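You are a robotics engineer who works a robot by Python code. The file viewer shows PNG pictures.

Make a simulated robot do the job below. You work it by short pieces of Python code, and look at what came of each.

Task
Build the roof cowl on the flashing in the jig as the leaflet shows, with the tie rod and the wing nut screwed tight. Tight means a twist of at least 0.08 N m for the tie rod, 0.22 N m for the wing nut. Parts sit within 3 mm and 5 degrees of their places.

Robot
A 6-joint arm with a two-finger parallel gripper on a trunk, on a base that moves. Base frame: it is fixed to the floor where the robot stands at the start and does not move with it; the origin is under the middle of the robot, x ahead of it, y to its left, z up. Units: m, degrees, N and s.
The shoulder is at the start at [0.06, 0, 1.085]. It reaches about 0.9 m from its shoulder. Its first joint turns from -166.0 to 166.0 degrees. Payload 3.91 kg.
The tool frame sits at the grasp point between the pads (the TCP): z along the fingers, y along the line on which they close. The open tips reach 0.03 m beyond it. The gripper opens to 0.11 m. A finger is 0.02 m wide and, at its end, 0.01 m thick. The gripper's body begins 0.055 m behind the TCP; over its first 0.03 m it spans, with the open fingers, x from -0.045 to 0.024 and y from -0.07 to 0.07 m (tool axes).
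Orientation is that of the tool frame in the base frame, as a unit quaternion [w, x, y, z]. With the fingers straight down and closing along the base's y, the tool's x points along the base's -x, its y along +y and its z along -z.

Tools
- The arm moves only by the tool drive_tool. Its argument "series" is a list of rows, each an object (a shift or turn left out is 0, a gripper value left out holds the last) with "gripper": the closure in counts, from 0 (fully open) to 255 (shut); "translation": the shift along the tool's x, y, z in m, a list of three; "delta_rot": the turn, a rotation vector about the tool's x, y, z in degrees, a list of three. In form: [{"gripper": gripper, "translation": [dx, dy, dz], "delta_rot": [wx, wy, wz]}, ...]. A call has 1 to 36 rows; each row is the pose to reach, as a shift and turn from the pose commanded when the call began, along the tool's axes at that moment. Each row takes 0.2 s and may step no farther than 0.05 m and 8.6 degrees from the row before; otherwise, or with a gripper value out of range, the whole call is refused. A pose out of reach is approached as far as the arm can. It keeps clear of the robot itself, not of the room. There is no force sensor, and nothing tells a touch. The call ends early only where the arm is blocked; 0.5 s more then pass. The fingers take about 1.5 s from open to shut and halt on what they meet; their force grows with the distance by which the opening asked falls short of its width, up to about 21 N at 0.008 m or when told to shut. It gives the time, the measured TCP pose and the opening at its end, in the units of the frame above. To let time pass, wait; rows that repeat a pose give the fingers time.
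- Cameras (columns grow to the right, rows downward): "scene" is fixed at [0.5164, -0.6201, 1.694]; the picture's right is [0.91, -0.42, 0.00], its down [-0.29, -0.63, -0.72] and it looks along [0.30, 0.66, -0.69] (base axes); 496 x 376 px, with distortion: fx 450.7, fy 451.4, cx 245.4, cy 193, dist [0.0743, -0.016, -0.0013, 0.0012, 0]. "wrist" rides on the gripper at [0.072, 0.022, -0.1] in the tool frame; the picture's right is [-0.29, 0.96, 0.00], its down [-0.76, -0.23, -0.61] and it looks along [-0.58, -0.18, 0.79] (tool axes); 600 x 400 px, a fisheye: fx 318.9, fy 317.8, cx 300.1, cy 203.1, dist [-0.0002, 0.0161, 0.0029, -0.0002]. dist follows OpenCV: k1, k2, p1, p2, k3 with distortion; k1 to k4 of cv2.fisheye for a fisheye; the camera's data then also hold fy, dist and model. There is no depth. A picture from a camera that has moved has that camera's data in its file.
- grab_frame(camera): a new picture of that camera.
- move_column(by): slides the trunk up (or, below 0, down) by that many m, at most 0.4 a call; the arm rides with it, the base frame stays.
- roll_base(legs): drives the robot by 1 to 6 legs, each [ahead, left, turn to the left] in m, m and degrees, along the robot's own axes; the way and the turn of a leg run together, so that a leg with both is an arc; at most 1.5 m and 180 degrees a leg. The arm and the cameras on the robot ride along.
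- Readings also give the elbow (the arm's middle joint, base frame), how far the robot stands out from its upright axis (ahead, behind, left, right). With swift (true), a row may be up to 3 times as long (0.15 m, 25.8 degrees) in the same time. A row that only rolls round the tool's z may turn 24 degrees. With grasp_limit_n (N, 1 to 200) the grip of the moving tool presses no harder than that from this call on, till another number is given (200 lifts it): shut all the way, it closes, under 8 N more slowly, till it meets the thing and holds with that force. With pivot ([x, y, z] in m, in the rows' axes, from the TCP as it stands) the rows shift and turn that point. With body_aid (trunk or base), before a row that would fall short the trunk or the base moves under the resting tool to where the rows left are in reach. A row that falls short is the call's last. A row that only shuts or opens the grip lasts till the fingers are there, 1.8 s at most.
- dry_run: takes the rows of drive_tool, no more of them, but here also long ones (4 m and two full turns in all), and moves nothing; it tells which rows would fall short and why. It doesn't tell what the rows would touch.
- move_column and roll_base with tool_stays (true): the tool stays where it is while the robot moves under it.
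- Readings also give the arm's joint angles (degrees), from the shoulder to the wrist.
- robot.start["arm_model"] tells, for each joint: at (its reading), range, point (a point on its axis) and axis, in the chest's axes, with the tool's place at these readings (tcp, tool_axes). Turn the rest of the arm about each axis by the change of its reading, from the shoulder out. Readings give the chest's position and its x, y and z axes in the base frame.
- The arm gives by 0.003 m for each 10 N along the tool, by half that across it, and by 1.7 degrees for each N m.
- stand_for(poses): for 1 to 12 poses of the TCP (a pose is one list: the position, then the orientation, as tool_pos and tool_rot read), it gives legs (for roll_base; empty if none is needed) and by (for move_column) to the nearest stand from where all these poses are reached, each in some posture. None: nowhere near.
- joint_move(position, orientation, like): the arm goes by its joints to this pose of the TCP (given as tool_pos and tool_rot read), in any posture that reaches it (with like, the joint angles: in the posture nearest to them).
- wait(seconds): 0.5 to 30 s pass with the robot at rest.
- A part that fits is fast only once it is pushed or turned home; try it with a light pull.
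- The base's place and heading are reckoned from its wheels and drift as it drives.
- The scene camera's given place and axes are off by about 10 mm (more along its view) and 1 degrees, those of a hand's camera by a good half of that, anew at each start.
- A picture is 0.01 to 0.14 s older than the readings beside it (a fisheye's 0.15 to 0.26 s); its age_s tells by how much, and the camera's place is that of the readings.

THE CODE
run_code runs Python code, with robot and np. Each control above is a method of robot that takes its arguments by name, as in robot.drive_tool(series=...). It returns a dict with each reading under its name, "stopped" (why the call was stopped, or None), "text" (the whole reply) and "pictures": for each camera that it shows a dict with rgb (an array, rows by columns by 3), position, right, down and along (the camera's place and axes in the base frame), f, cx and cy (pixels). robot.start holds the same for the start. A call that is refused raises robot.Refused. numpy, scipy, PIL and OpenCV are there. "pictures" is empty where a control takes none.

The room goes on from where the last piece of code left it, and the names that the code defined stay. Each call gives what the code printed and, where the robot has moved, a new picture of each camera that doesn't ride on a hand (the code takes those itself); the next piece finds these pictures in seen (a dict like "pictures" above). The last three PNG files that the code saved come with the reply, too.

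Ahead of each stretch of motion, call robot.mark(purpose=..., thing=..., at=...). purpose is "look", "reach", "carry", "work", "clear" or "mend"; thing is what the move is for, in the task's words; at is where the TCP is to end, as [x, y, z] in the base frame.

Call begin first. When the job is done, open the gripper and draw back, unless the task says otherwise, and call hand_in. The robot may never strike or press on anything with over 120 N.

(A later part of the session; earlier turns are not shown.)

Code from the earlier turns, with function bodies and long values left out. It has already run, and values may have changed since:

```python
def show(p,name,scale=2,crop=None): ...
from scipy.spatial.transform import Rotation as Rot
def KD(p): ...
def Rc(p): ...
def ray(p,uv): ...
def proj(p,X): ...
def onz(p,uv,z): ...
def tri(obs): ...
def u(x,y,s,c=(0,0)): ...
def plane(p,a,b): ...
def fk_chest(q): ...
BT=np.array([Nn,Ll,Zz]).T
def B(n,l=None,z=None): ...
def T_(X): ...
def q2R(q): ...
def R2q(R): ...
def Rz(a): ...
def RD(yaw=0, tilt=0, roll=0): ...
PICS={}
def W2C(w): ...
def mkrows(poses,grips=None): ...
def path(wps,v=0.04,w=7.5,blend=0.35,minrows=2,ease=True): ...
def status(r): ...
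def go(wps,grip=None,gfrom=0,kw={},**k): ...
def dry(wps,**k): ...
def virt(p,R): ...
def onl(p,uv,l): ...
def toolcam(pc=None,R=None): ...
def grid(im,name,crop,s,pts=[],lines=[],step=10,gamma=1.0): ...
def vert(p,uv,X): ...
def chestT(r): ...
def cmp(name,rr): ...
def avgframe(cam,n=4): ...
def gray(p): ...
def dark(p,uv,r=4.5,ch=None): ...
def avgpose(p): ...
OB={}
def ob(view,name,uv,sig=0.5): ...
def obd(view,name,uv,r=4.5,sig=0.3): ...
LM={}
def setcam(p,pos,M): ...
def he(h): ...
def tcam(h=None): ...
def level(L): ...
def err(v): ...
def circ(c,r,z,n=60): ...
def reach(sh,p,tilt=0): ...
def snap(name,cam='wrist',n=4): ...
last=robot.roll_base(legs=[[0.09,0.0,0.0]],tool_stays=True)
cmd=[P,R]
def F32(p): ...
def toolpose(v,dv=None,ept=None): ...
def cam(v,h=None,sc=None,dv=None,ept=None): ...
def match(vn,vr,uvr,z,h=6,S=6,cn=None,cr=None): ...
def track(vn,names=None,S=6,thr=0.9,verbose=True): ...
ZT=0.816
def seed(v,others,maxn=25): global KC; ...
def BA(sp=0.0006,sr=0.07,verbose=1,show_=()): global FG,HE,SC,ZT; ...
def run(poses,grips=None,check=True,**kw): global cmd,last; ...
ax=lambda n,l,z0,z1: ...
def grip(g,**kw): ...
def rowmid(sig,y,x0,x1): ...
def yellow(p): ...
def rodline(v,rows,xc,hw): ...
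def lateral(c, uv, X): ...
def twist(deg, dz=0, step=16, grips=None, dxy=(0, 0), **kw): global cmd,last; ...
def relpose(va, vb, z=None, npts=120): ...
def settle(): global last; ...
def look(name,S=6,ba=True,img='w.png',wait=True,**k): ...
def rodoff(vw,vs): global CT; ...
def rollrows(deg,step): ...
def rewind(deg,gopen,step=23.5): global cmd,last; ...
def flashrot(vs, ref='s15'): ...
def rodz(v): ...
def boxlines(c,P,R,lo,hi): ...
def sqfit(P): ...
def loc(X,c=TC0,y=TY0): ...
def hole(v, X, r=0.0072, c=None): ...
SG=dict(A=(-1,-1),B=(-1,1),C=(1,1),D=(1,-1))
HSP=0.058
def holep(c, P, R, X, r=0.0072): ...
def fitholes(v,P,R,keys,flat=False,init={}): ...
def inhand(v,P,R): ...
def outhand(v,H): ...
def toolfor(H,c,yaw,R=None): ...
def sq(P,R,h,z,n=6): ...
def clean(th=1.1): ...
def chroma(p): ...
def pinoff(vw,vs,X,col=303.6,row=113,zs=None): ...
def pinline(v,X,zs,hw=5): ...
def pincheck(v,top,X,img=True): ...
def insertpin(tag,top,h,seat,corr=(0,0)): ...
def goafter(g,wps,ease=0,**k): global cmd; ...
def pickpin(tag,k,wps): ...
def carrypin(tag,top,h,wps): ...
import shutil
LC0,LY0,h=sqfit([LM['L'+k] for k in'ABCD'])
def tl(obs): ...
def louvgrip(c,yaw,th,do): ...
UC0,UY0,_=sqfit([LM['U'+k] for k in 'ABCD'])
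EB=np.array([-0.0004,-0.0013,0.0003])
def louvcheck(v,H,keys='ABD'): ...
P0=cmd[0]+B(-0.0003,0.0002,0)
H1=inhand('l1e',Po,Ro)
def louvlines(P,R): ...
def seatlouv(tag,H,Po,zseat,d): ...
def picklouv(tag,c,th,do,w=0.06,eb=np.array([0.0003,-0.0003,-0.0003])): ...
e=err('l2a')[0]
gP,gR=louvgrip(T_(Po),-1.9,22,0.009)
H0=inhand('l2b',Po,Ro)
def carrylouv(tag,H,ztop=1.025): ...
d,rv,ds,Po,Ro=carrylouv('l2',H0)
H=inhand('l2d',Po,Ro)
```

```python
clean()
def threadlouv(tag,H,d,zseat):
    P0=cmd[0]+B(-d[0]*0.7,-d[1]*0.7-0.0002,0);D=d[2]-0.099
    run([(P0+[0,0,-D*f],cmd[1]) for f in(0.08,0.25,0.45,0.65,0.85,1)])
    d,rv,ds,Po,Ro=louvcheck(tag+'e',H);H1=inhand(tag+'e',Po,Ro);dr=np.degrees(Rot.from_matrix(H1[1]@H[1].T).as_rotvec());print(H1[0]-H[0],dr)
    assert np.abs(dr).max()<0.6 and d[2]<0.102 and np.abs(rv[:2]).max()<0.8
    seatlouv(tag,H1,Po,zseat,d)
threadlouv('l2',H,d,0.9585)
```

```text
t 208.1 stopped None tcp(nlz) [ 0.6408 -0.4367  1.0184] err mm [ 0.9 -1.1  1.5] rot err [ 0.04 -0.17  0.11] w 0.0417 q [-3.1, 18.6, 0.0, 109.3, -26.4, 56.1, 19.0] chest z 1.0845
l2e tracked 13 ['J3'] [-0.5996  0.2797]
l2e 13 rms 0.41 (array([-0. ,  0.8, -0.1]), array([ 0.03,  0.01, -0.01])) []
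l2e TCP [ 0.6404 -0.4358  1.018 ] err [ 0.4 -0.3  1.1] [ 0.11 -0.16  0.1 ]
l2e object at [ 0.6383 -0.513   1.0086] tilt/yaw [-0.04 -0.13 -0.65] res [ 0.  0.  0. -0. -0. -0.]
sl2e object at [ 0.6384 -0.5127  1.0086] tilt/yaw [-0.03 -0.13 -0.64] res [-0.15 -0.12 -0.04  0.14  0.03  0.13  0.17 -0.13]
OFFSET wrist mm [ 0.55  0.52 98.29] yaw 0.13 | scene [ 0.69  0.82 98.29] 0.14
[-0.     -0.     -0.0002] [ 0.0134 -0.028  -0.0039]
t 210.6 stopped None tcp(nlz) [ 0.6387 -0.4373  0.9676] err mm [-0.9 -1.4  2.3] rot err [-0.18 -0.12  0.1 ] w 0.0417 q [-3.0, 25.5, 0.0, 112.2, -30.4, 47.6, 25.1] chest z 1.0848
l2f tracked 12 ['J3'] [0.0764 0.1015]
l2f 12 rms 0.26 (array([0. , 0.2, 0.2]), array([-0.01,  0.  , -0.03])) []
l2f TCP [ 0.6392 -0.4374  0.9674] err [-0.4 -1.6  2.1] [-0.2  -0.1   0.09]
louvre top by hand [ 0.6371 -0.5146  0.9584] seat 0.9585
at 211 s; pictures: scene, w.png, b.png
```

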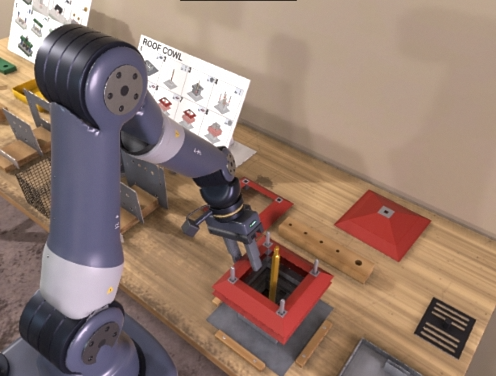

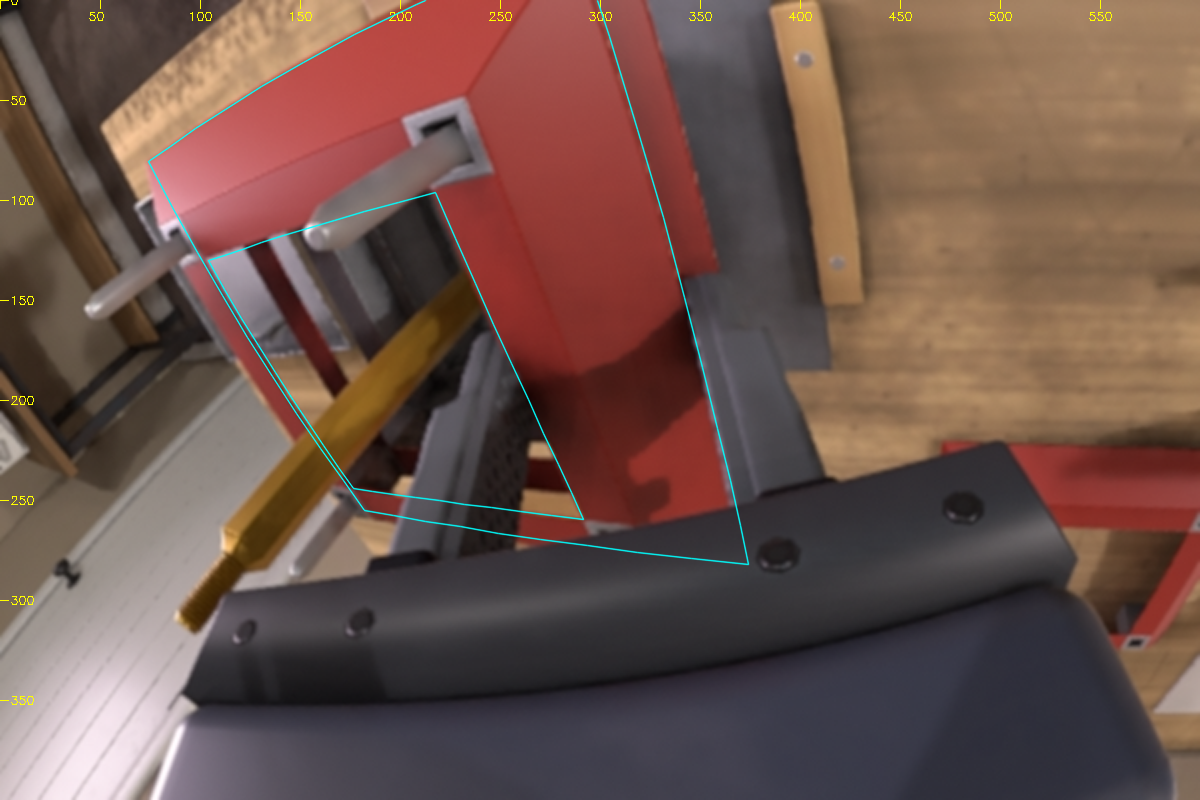

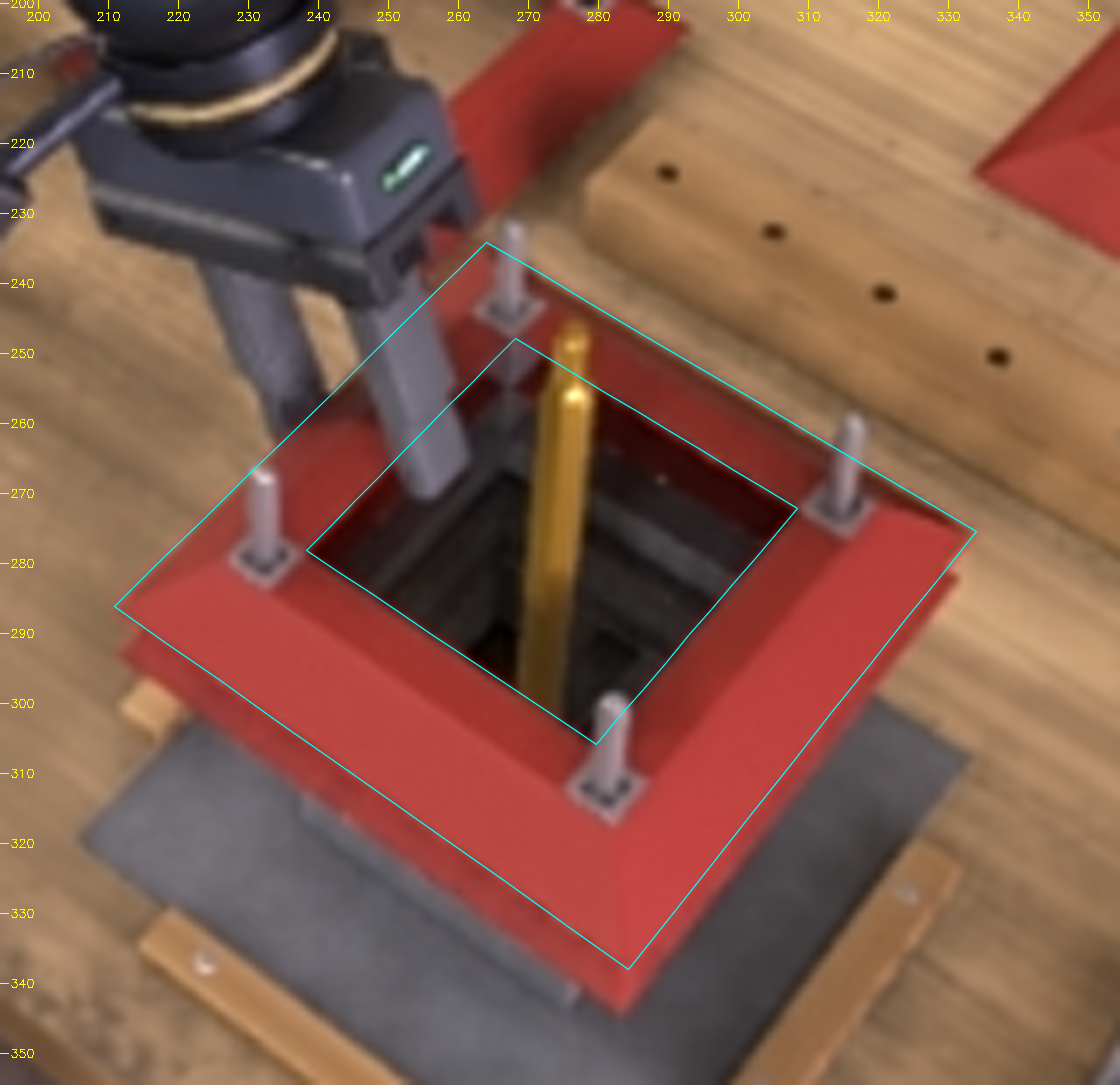

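```python
clean()
Po,Ro=picklouv('l3',LC0-[0,0.0005,0.048],4,0.004,w=0.053)
Pt,Rt=toolpose('l3a');print('tip z',[(Pt+Rt@[0,y,0.03])[2].round(4) for y in(-0.0265,0.0265,0.0365)],ZT,fitholes('l3a',Po,Ro,'ABD')[0][2])
```

```text
t 215.8 stopped None tcp(nlz) [ 0.8718 -0.2041  0.8628] err mm [-0.1  0.6 -1.1] rot err [ 0.08 -0.16  0.3 ] w 0.0526 q [-18.5, 65.5, 0.0, 54.9, -4.4, 60.9, 21.9] chest z 1.0838
l3a tracked 4 ['LFR', 'N1', 'N2'] [ 0.0188 -0.4236]
l3a 4 rms 0.12 (array([-0.4, -0.2, -0.2]), array([-0.1 ,  0.02,  0.14])) []
l3a TCP [ 0.8705 -0.2057  0.8617] err [-1.3 -1.  -2.2] [-0.05 -0.05  0.42]
l3a object at [ 0.8687 -0.2776  0.8431] tilt/yaw [-0.   -0.   -1.69] res [-0.04 -0.12 -0.04  0.06  0.11  0.03]
l3a object at [ 0.8688 -0.2779  0.8427] tilt/yaw [-0.29 -0.02 -1.69] res [ 0.  0.  0. -0. -0. -0.]
tip z [np.float64(0.8336), np.float64(0.8299), np.float64(0.8292)] 0.8194109600726701 0.8426532950655565
at 216 s; pictures: scene, w.png
```

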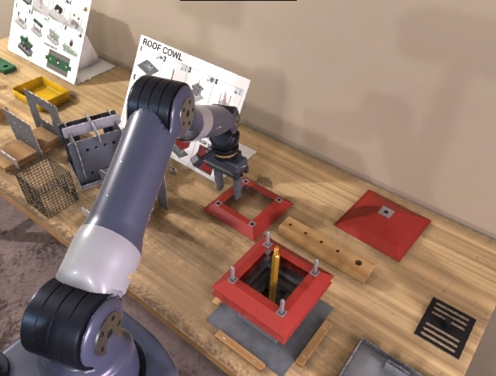

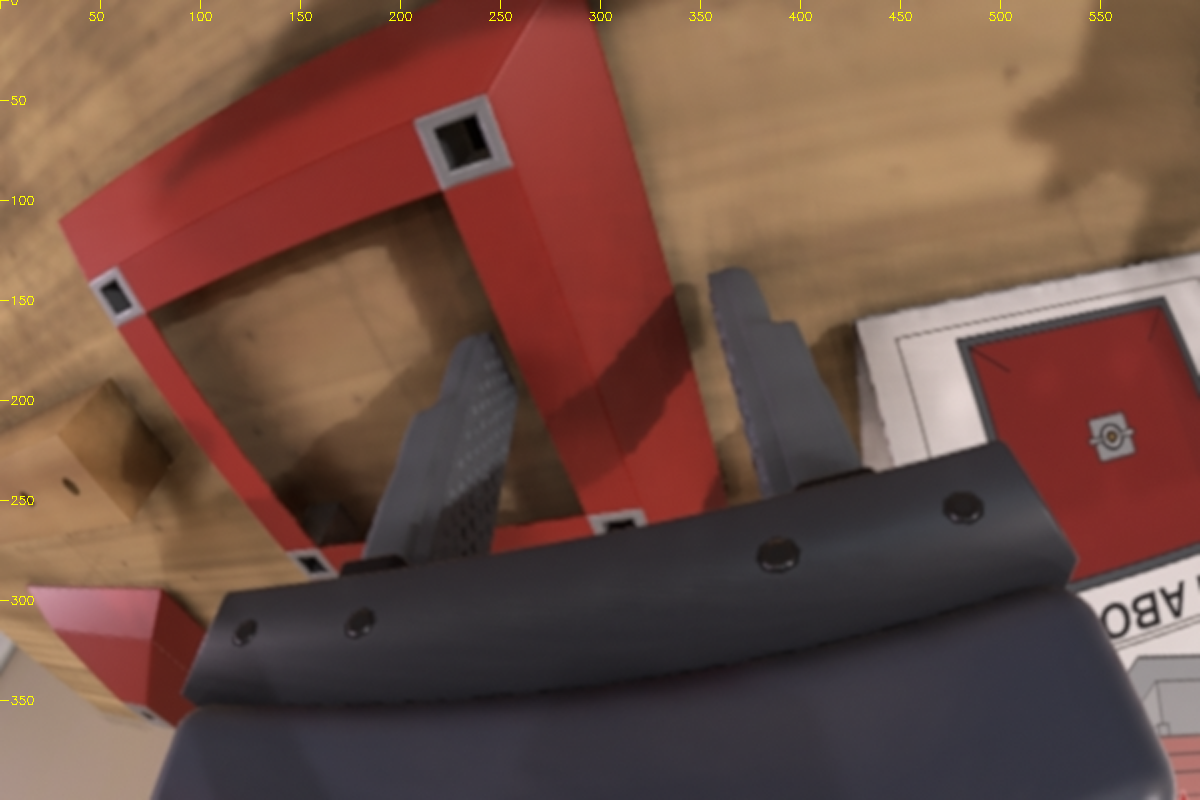

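```python
gP,gR=louvgrip(T_(Po),-1.75,4,0.004);t=T_(gP);print(t)
go([(B(t[0]+0.0005,t[1]+0.0015,0.8528),gR)],v=0.005)
p=look('l3a2',img=None);Pt,Rt=toolpose('l3a2');Po,Ro=fitholes('l3a2',Po,Ro,'AB',flat=True);tz=(Pt+Rt@[0,0.02,0.03])[2];print('pad tip below louvre top',Po[2]-tz)
assert Po[2]-tz>0.0205
grip(255)
p=look('l3b',img='a.png');Po,Ro=fitholes('l3b',Po,Ro,'AB',flat=True);H0=inhand('l3b',Po,Ro)
assert 0.036<last['grip_width']<0.043
robot.mark(purpose='carry',thing='louvre',at=list(B(0.639,-0.443,0.992)))
go([(cmd[0]+[0,0,0.04],cmd[1])],v=0.02)
p=look('l3c');snap('sl3c','scene')
grid(p,'w.png',(0,0,600,400),2,[],[proj(cam('l3c'),x) for x in louvlines(*outhand('l3c',H0))],step=50)
```

```text
[ 0.8708 -0.2076  0.852 ]
t 217.2 stopped None tcp(nlz) [ 0.8705 -0.2068  0.8518] err mm [-0.8 -0.7 -1. ] rot err [ 0.08 -0.16  0.15] w 0.0526 q [-18.3, 66.3, 0.0, 55.1, -4.4, 59.9, 21.8] chest z 1.0839
l3a2 tracked 3 ['CB', 'LFR', 'N1'] [1.0023 0.3956]
l3a2 3 rms 2.33 (array([-0.6, -0.1, -0.2]), array([-0.11,  0.03,  0.08])) [('CB', array([-5.3, -2. ]))]
l3a2 TCP [ 0.8698 -0.2074  0.8517] err [-1.5 -1.3 -1.1] [-0.08 -0.    0.23]
l3a2 object at [ 0.8688 -0.2774  0.8431] tilt/yaw [-0.   -0.   -1.72] res [ 0. -0. -0.  0.]
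pad tip below louvre top 0.02282024832669327
t 219.3 stopped None tcp(nlz) [ 0.8702 -0.2065  0.8525] err mm [-1.1 -0.4 -0.3] rot err [0.19 0.28 0.24] w 0.0381 q [-18.2, 66.5, 0.0, 54.8, -4.0, 60.1, 21.4] chest z 1.0838
l3b tracked 4 ['CB', 'LFR', 'N1'] [-0.1573  0.3011]
l3b 4 rms 2.07 (array([-0.4,  0.1, -0.5]), array([-0.05,  0.  ,  0.1 ])) [('CB', array([-5.5, -1.8]))]
l3b TCP [ 0.8699 -0.2072  0.8515] err [-1.4 -1.1 -1.3] [0.26 0.23 0.32]
l3b object at [ 0.8688 -0.2772  0.8433] tilt/yaw [-0.    0.   -1.56] res [ 0.01 -0.01 -0.    0.  ]
t 220.9 stopped None tcp(nlz) [ 0.8707 -0.2075  0.8947] err mm [-0.6 -1.4  1.9] rot err [0.13 0.06 0.14] w 0.0381 q [-18.3, 62.2, 0.0, 55.1, -4.1, 63.9, 21.3] chest z 1.0838
l3c tracked 13 ['CB', 'LFR', 'N1', 'N2'] [-0.1419 -0.4053]
l3c 13 rms 1.18 (array([-0.5,  0.3,  0.2]), array([0.02, 0.03, 0.14])) [('CB', array([-5.2, -1.9])), ('k12', array([1.5, 0.6]))]
l3c TCP [ 0.8702 -0.2072  0.8943] err [-1.1 -1.1  1.5] [0.11 0.02 0.3 ]
at 221 s; pictures: scene, a.png, w.png
```

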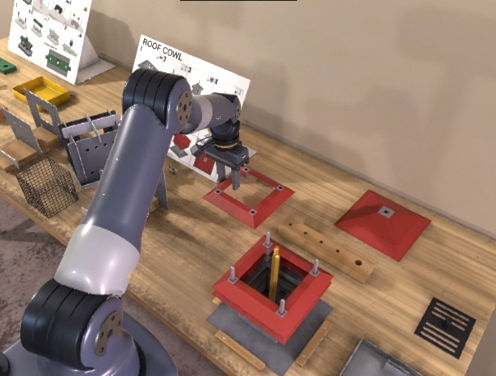

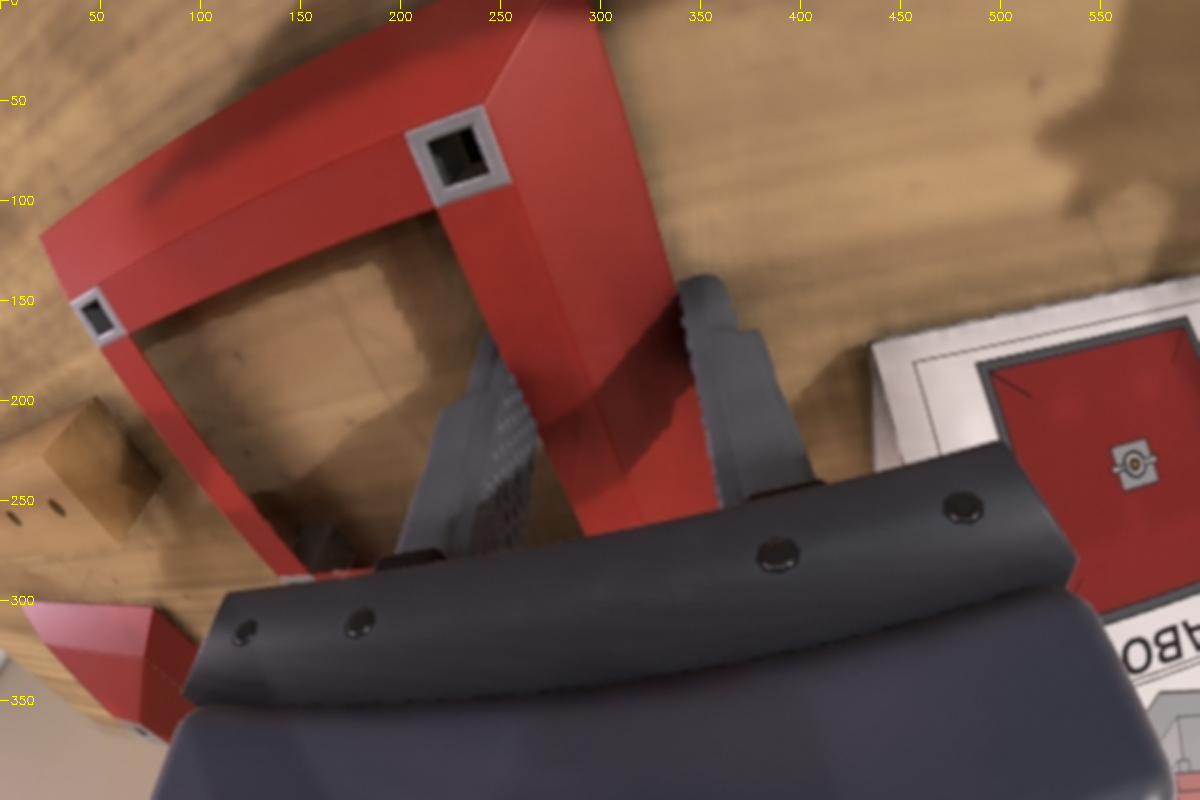

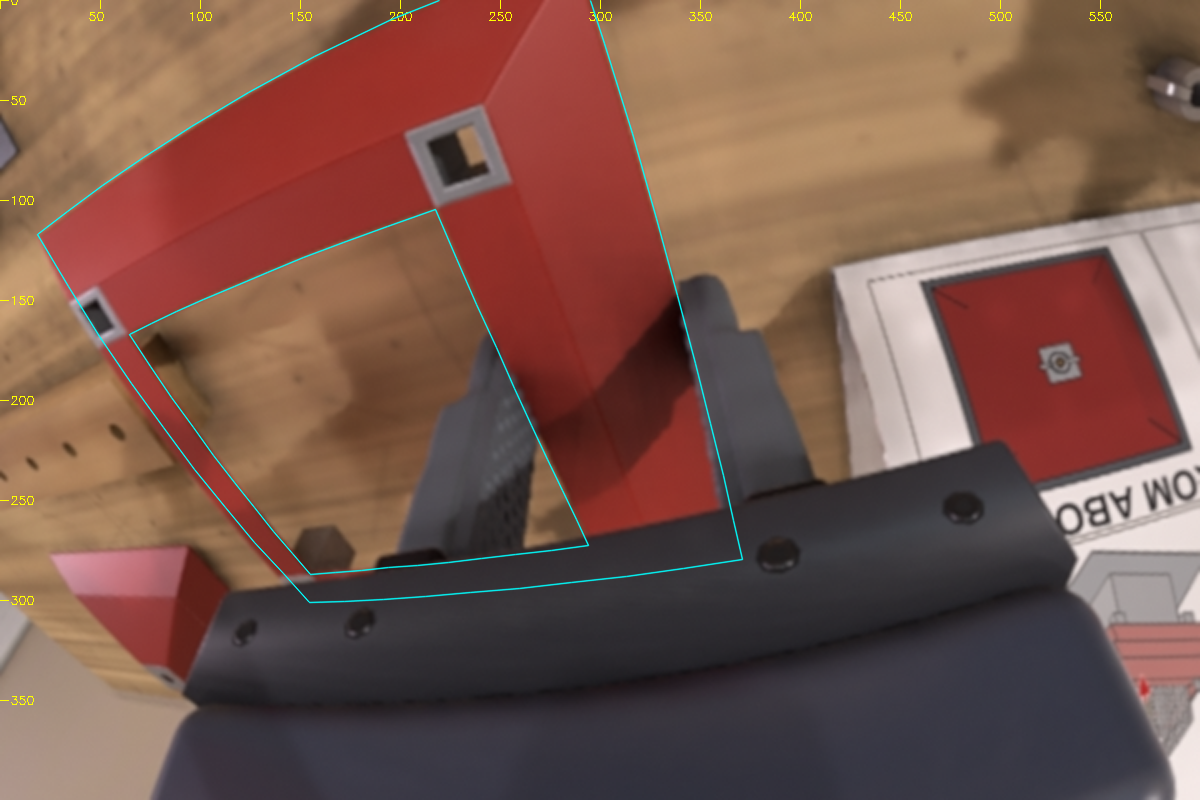

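```python
for v in('l3a2','l3b','l3c'): OB.pop((v,'CB'),None)
clean();BA(sr=0.12,verbose=0)
Po,Ro=fitholes('l3b',Po,Ro,'AB',flat=True);H=inhand('l3b',Po,Ro)
def louvcheck(v,H,keys='AB'):
    p=look(v,img=None);snap('s'+v,'scene');Po,Ro=outhand(v,H)
    print('slip px',[(holep(cam(v),Po,Ro,[SG[k][0]*HSP,SG[k][1]*HSP,0])-proj(cam(v),Po+Ro@[SG[k][0]*HSP,SG[k][1]*HSP,0])).round(1) for k in keys])
    rv=np.degrees(Rot.from_matrix(BT.T@Ro).as_rotvec());d=T_(Po)-UC0
    Ps,Rs=fitholes('s'+v,Po,Ro,'ABD',flat=True);ds=T_(Ps)-UC0;ys=np.degrees(Rot.from_matrix(BT.T@Rs).as_rotvec())[2]
    print('OFFSET wrist mm',(d*1e3).round(2),rv.round(2),'yaw',round(rv[2]-UY0,2),'| scene',(ds*1e3).round(2),round(ys-UY0,2))
    grid(p,'w.png',(0,0,600,400),2,proj(cam(v),[B(LM[k]) for k in('VA','VB','VC','VD','ROD')]),[proj(cam(v),x) for x in louvlines(Po,Ro)],step=50)
    grid(PICS['s'+v],'b.png',(195,190,355,345),7,proj(cam('s'+v),[B(LM[k]) for k in('VA','VB','VC','VD','ROD')]))
    return d,rv,ds,Po,Ro
d,rv,ds,Po,Ro=carrylouv('l3',H)
```

```text
l3b object at [ 0.869  -0.2773  0.8432] tilt/yaw [-0.   -0.   -1.55] res [-0.  0.  0. -0.]
t 226.1 stopped None tcp(nlz) [ 0.6399 -0.4415  1.0326] err mm [ 1.7  0.6 -0.6] rot err [-0.   -0.05  0.08] w 0.0381 q [8.5, 15.7, 0.0, 106.8, -4.5, 57.1, -6.0] chest z 1.0849
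l3d tracked 18 ['G1', 'J1', 'J3', 'LFR'] [0.2766 0.7575]
l3d 18 rms 0.24 (array([-0.5, -0.1,  0. ]), array([ 0.05,  0.09, -0.03])) []
l3d TCP [ 0.6389 -0.442   1.0326] err [ 0.7  0.1 -0.6] [ 0.01 -0.05 -0.  ]
slip px [array([-0.1,  0.3]), array([-0.4,  0.2])]
sl3d object at [ 0.6386 -0.5131  1.0242] tilt/yaw [ 0.02 -0.05 -0.53] res [ 0.01 -0.   -0.17  0.02  0.16 -0.04]
OFFSET wrist mm [  1.11   1.44 114.01] [ 0.01 -0.05 -0.78] yaw -0.0 | scene [  0.83   0.43 113.88] 0.25
at 227 s; pictures: scene, w.png, b.png
```

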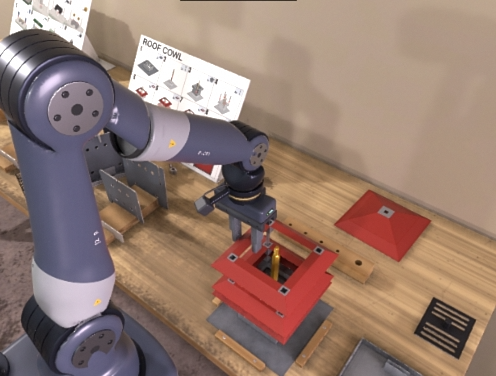

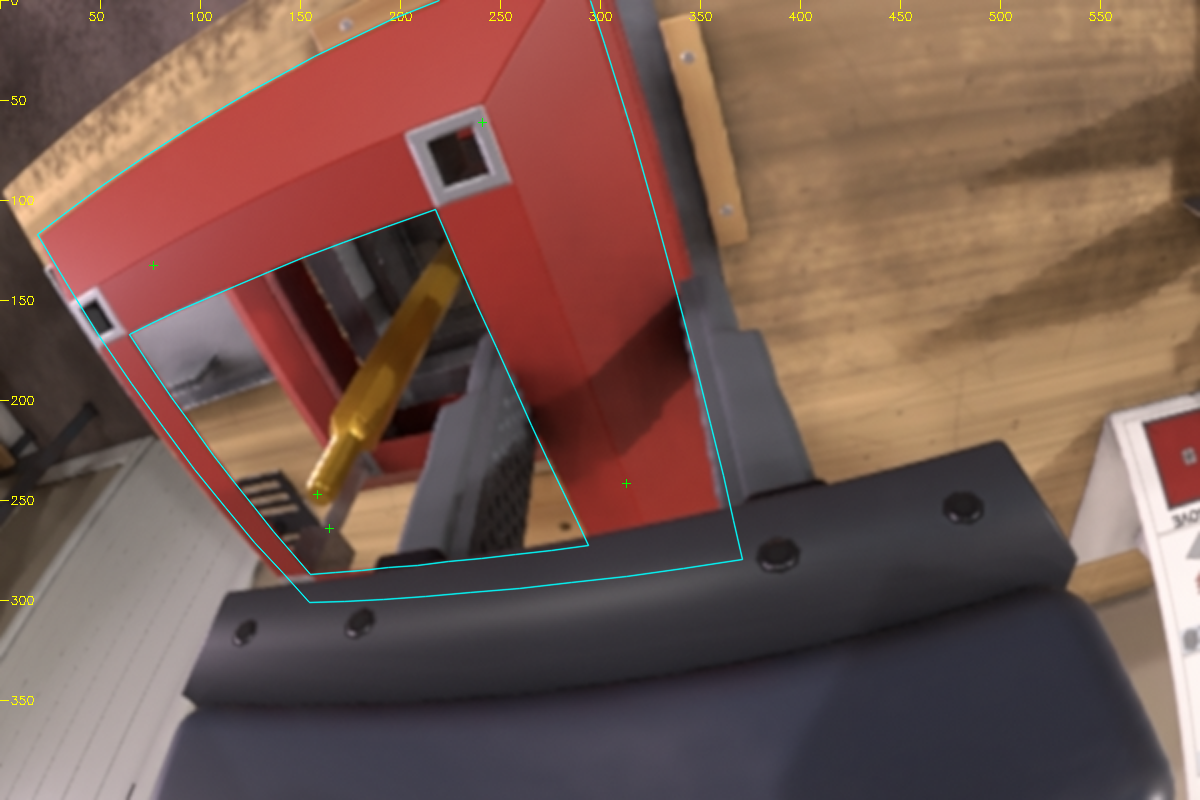

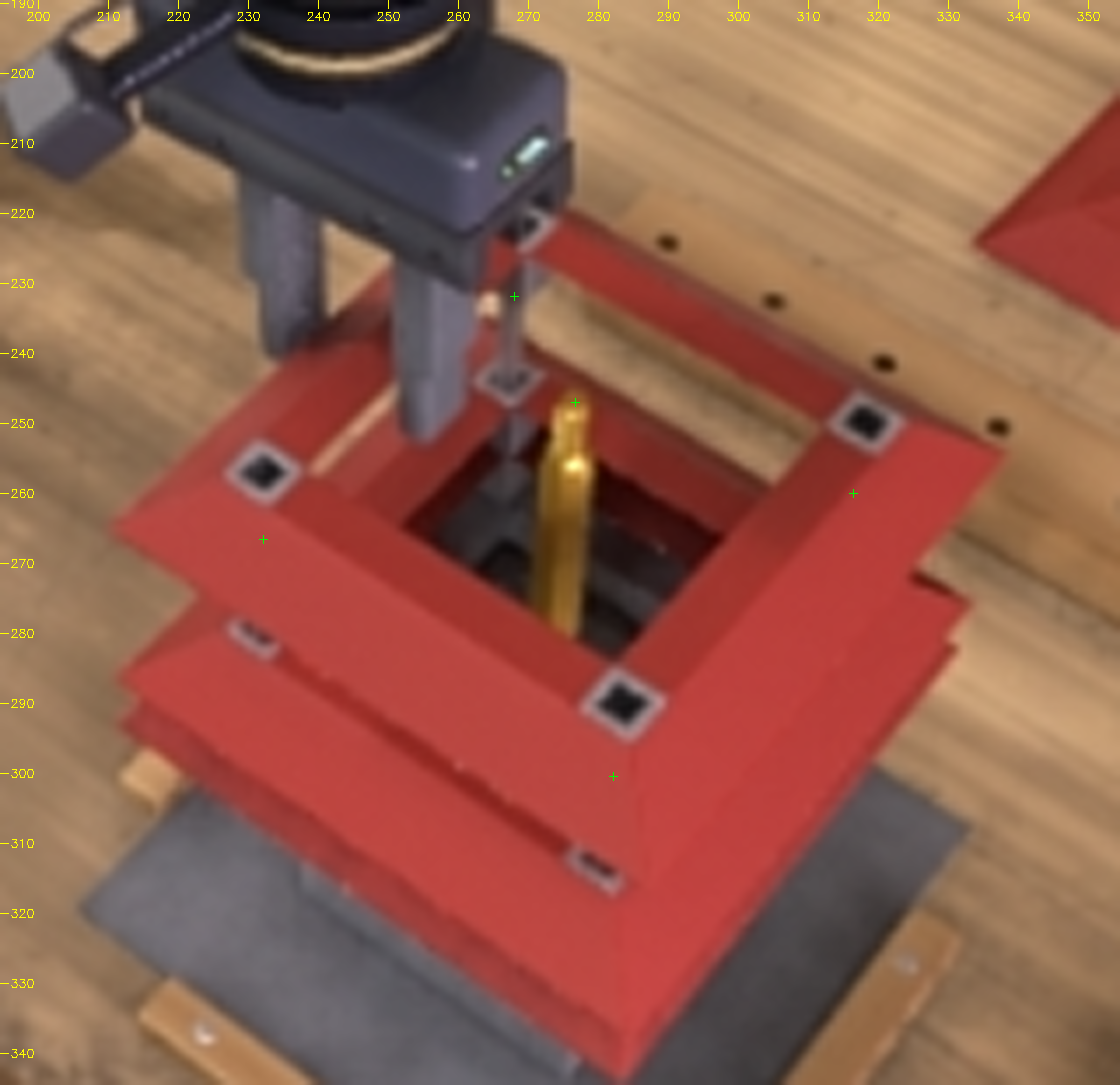

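```python
clean()
d=(d+ds)/2
P0=cmd[0]+B(-d[0]*0.6,-d[1]*0.6,0);D=d[2]-0.100
run([(P0+[0,0,-D*f],cmd[1]) for f in(0.08,0.25,0.45,0.65,0.85,1)])
d,rv,ds,Po,Ro=louvcheck('l3e',H);shutil.copy('b.png','c.png')
assert d[2]<0.1025 and np.abs(ds[:2]).max()<0.002 and np.abs(d-ds).max()<0.0015
seatlouv('l3',H,Po,0.9825,(d+ds)/2)
```

```text
t 228.7 stopped None tcp(nlz) [ 0.637  -0.4441  1.0181] err mm [-0.6 -1.4 -1.2] rot err [ 0.08 -0.18  0.09] w 0.0381 q [8.9, 17.1, 0.0, 108.1, -4.6, 54.5, -6.0] chest z 1.0849
l3e tracked 17 ['G1', 'J1', 'J3', 'LFR'] [0.0351 0.2058]
l3e 17 rms 0.18 (array([ 0.2, -0.1,  0.3]), array([ 0.04,  0.03, -0.07])) []
l3e TCP [ 0.6373 -0.4434  1.0188] err [-0.3 -0.7 -0.5] [ 0.01 -0.05 -0.01]
slip px [array([-0.1,  0.4]), array([-0.4,  0.2])]
sl3e object at [ 0.637  -0.5144  1.0105] tilt/yaw [ 0.01 -0.05 -0.57] res [-0.06  0.06 -0.04  0.02  0.11 -0.1 ]
OFFSET wrist mm [ -0.49   0.03 100.2 ] [ 0.01 -0.05 -0.79] yaw -0.01 | scene [ -0.76  -0.85 100.13] 0.21
t 230.7 stopped None tcp(nlz) [ 0.6376 -0.443   0.9917] err mm [-0.5 -0.6  2. ] rot err [-0.12 -0.02  0.08] w 0.0377 q [8.8, 20.6, 0.0, 109.8, -5.1, 49.3, -5.2] chest z 1.0851
l3f tracked 18 ['G1', 'J1', 'J3', 'LFR'] [0.0565 0.1827]
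l3f 18 rms 0.33 (array([ 0.2, -0.2, -0. ]), array([ 0.02,  0.  , -0.09])) []
l3f TCP [ 0.6377 -0.4435  0.9909] err [-0.3 -1.1  1.2] [-0.18 -0.06 -0.04]
louvre top by hand [ 0.6376 -0.5136  0.9829] seat 0.9825
at 231 s; pictures: scene, c.png, w.png, b.png
```

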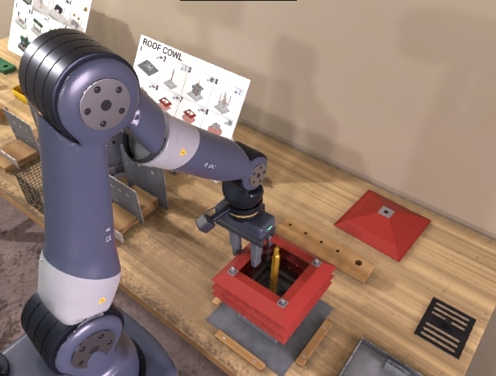

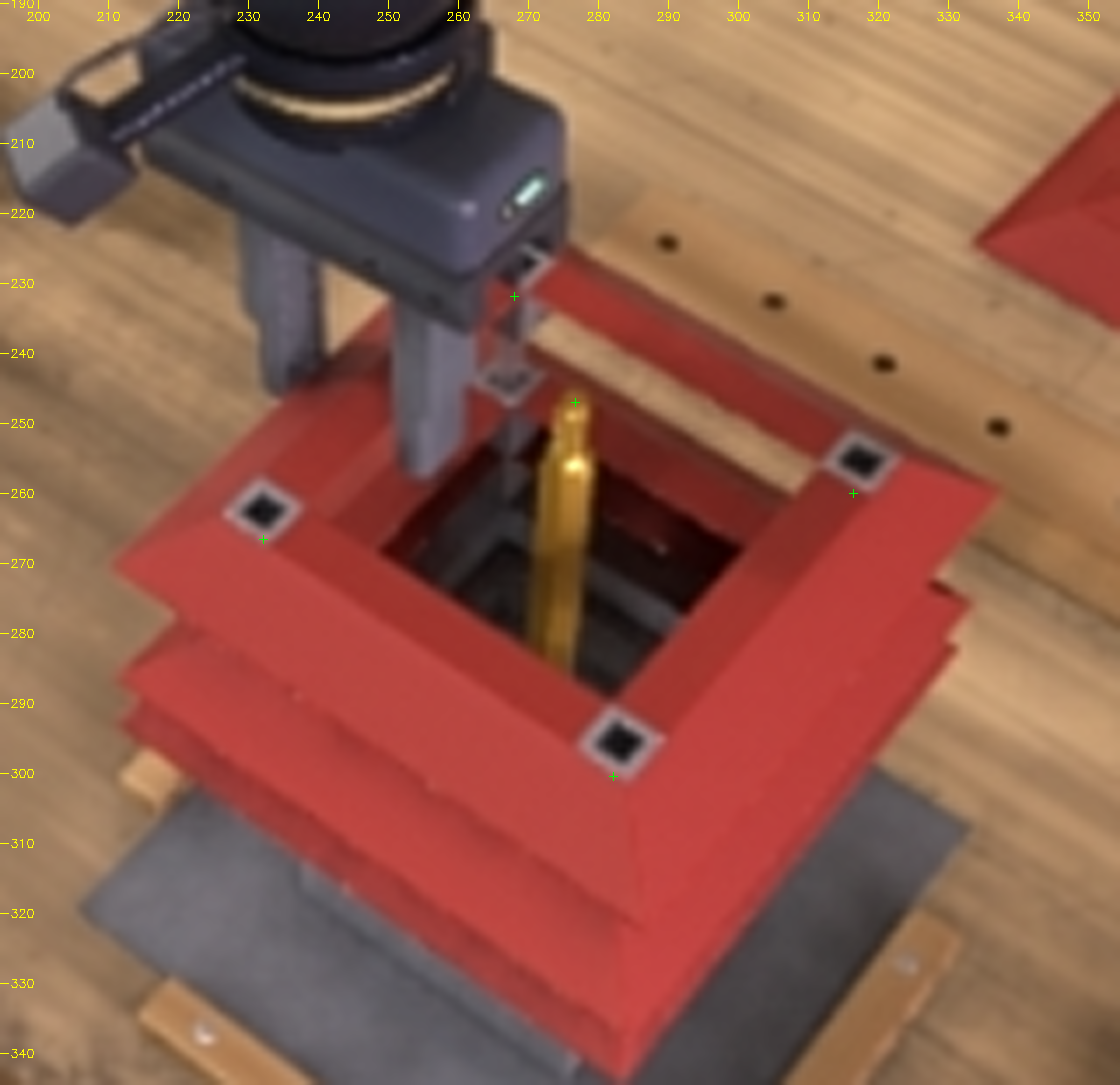

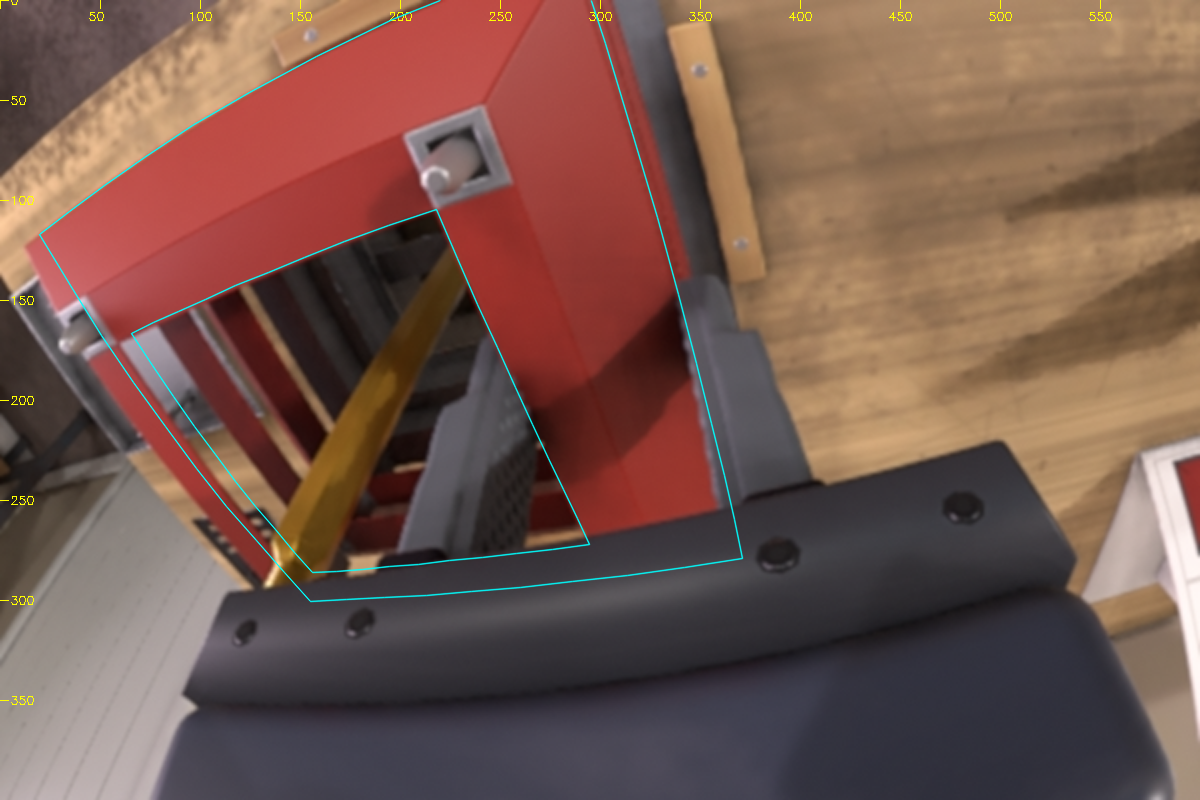

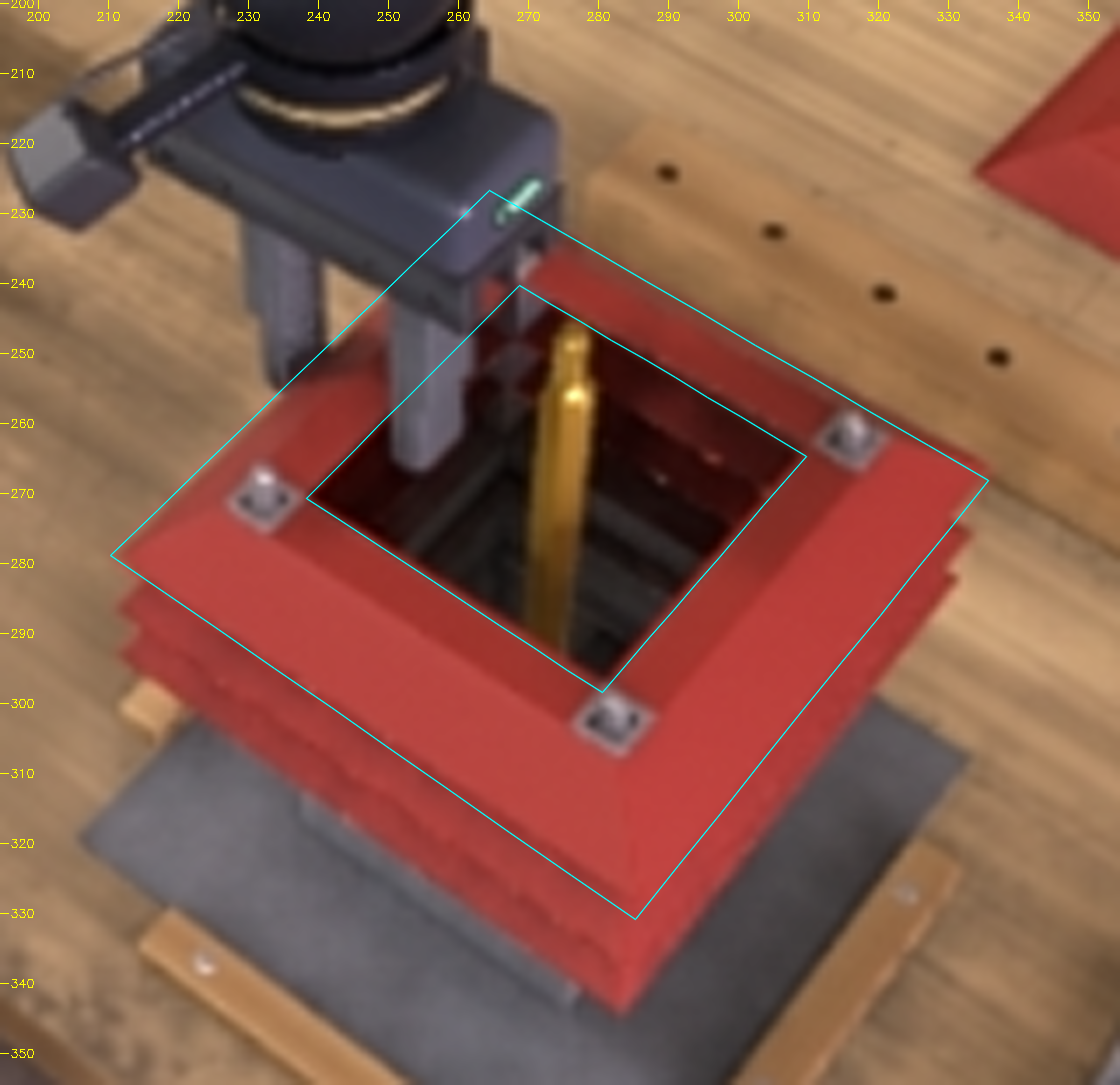

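```python
robot.mark(purpose='clear',thing='louvre',at=list(cmd[0]+[0,0,0.06]))
run([(cmd[0]+[0,0,0.001],cmd[1]),(cmd[0]+[0,0,0.001],cmd[1])],[None,W2C(0.05)])
v='l3g';p=look(v,img=None);snap('s'+v,'scene')
Pn,Rn=B(UC0[0],UC0[1],0.9825),BT@Rz(UY0)
grid(p,'w.png',(0,0,600,400),2,[],[proj(cam(v),x) for x in louvlines(Pn,Rn)],step=50)
grid(PICS['s'+v],'b.png',(195,200,355,355),7,[],[proj(cam('s'+v),x) for x in louvlines(Pn,Rn)])
grid(PICS['s'+v],'c.png',(0,120,140,250),9)
```

```text
t 231.9 stopped None tcp(nlz) [ 0.6372 -0.4439  0.9885] err mm [-0.8 -1.5 -2.2] rot err [-0.12 -0.02  0.08] w 0.0498 q [8.8, 20.9, 0.0, 109.7, -5.2, 49.1, -5.2] chest z 1.0849
l3g tracked 19 ['G1', 'J1', 'J3', 'LFR'] [-0.6074 -0.3858]
l3g 19 rms 0.4 (array([ 0.8, -0.1,  0.1]), array([ 0.11,  0.01, -0.01])) [('k5', array([ 1.4, -0.4]))]
l3g TCP [ 0.6387 -0.444   0.9897] err [ 0.7 -1.6 -1.1] [-0.18 -0.05 -0.01]
at 232 s; pictures: scene, w.png, b.png, c.png
```

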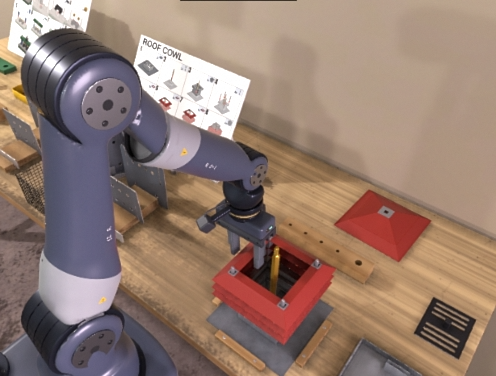

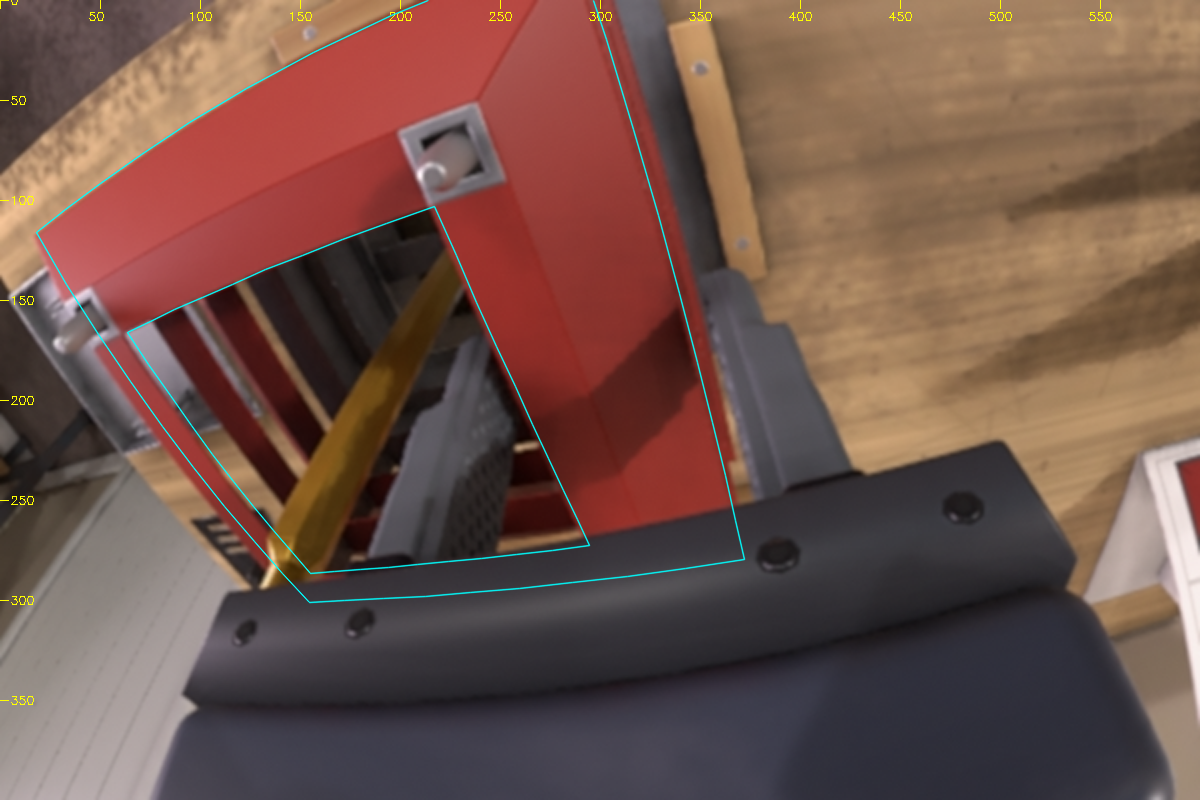

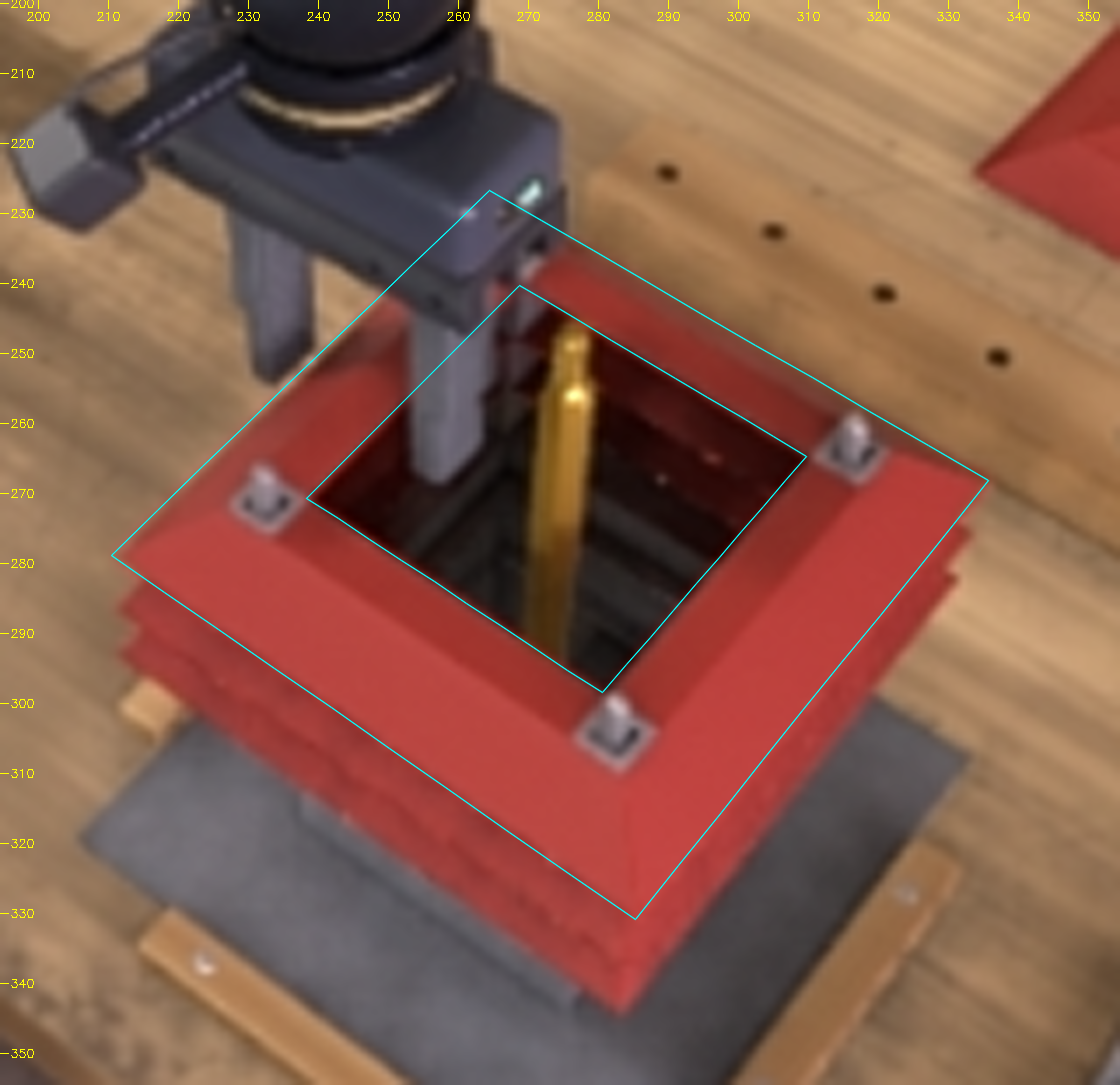

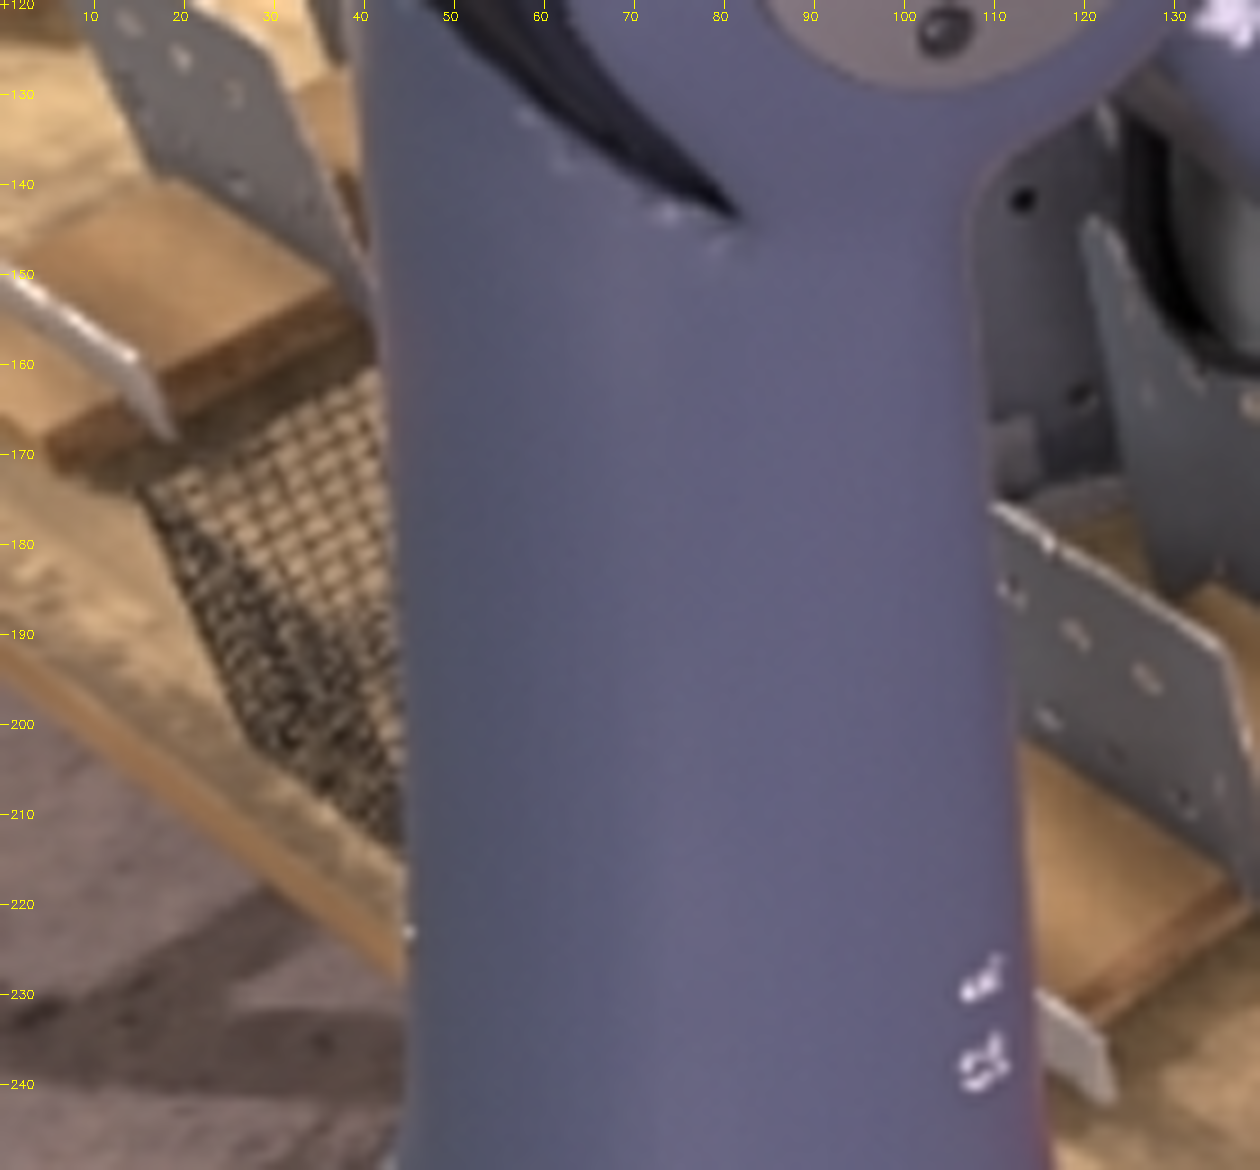

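```python
grid(PICS['s3'],'a.png',(0,85,180,250),8)
```

```text
at 232 s; pictures: a.png
```

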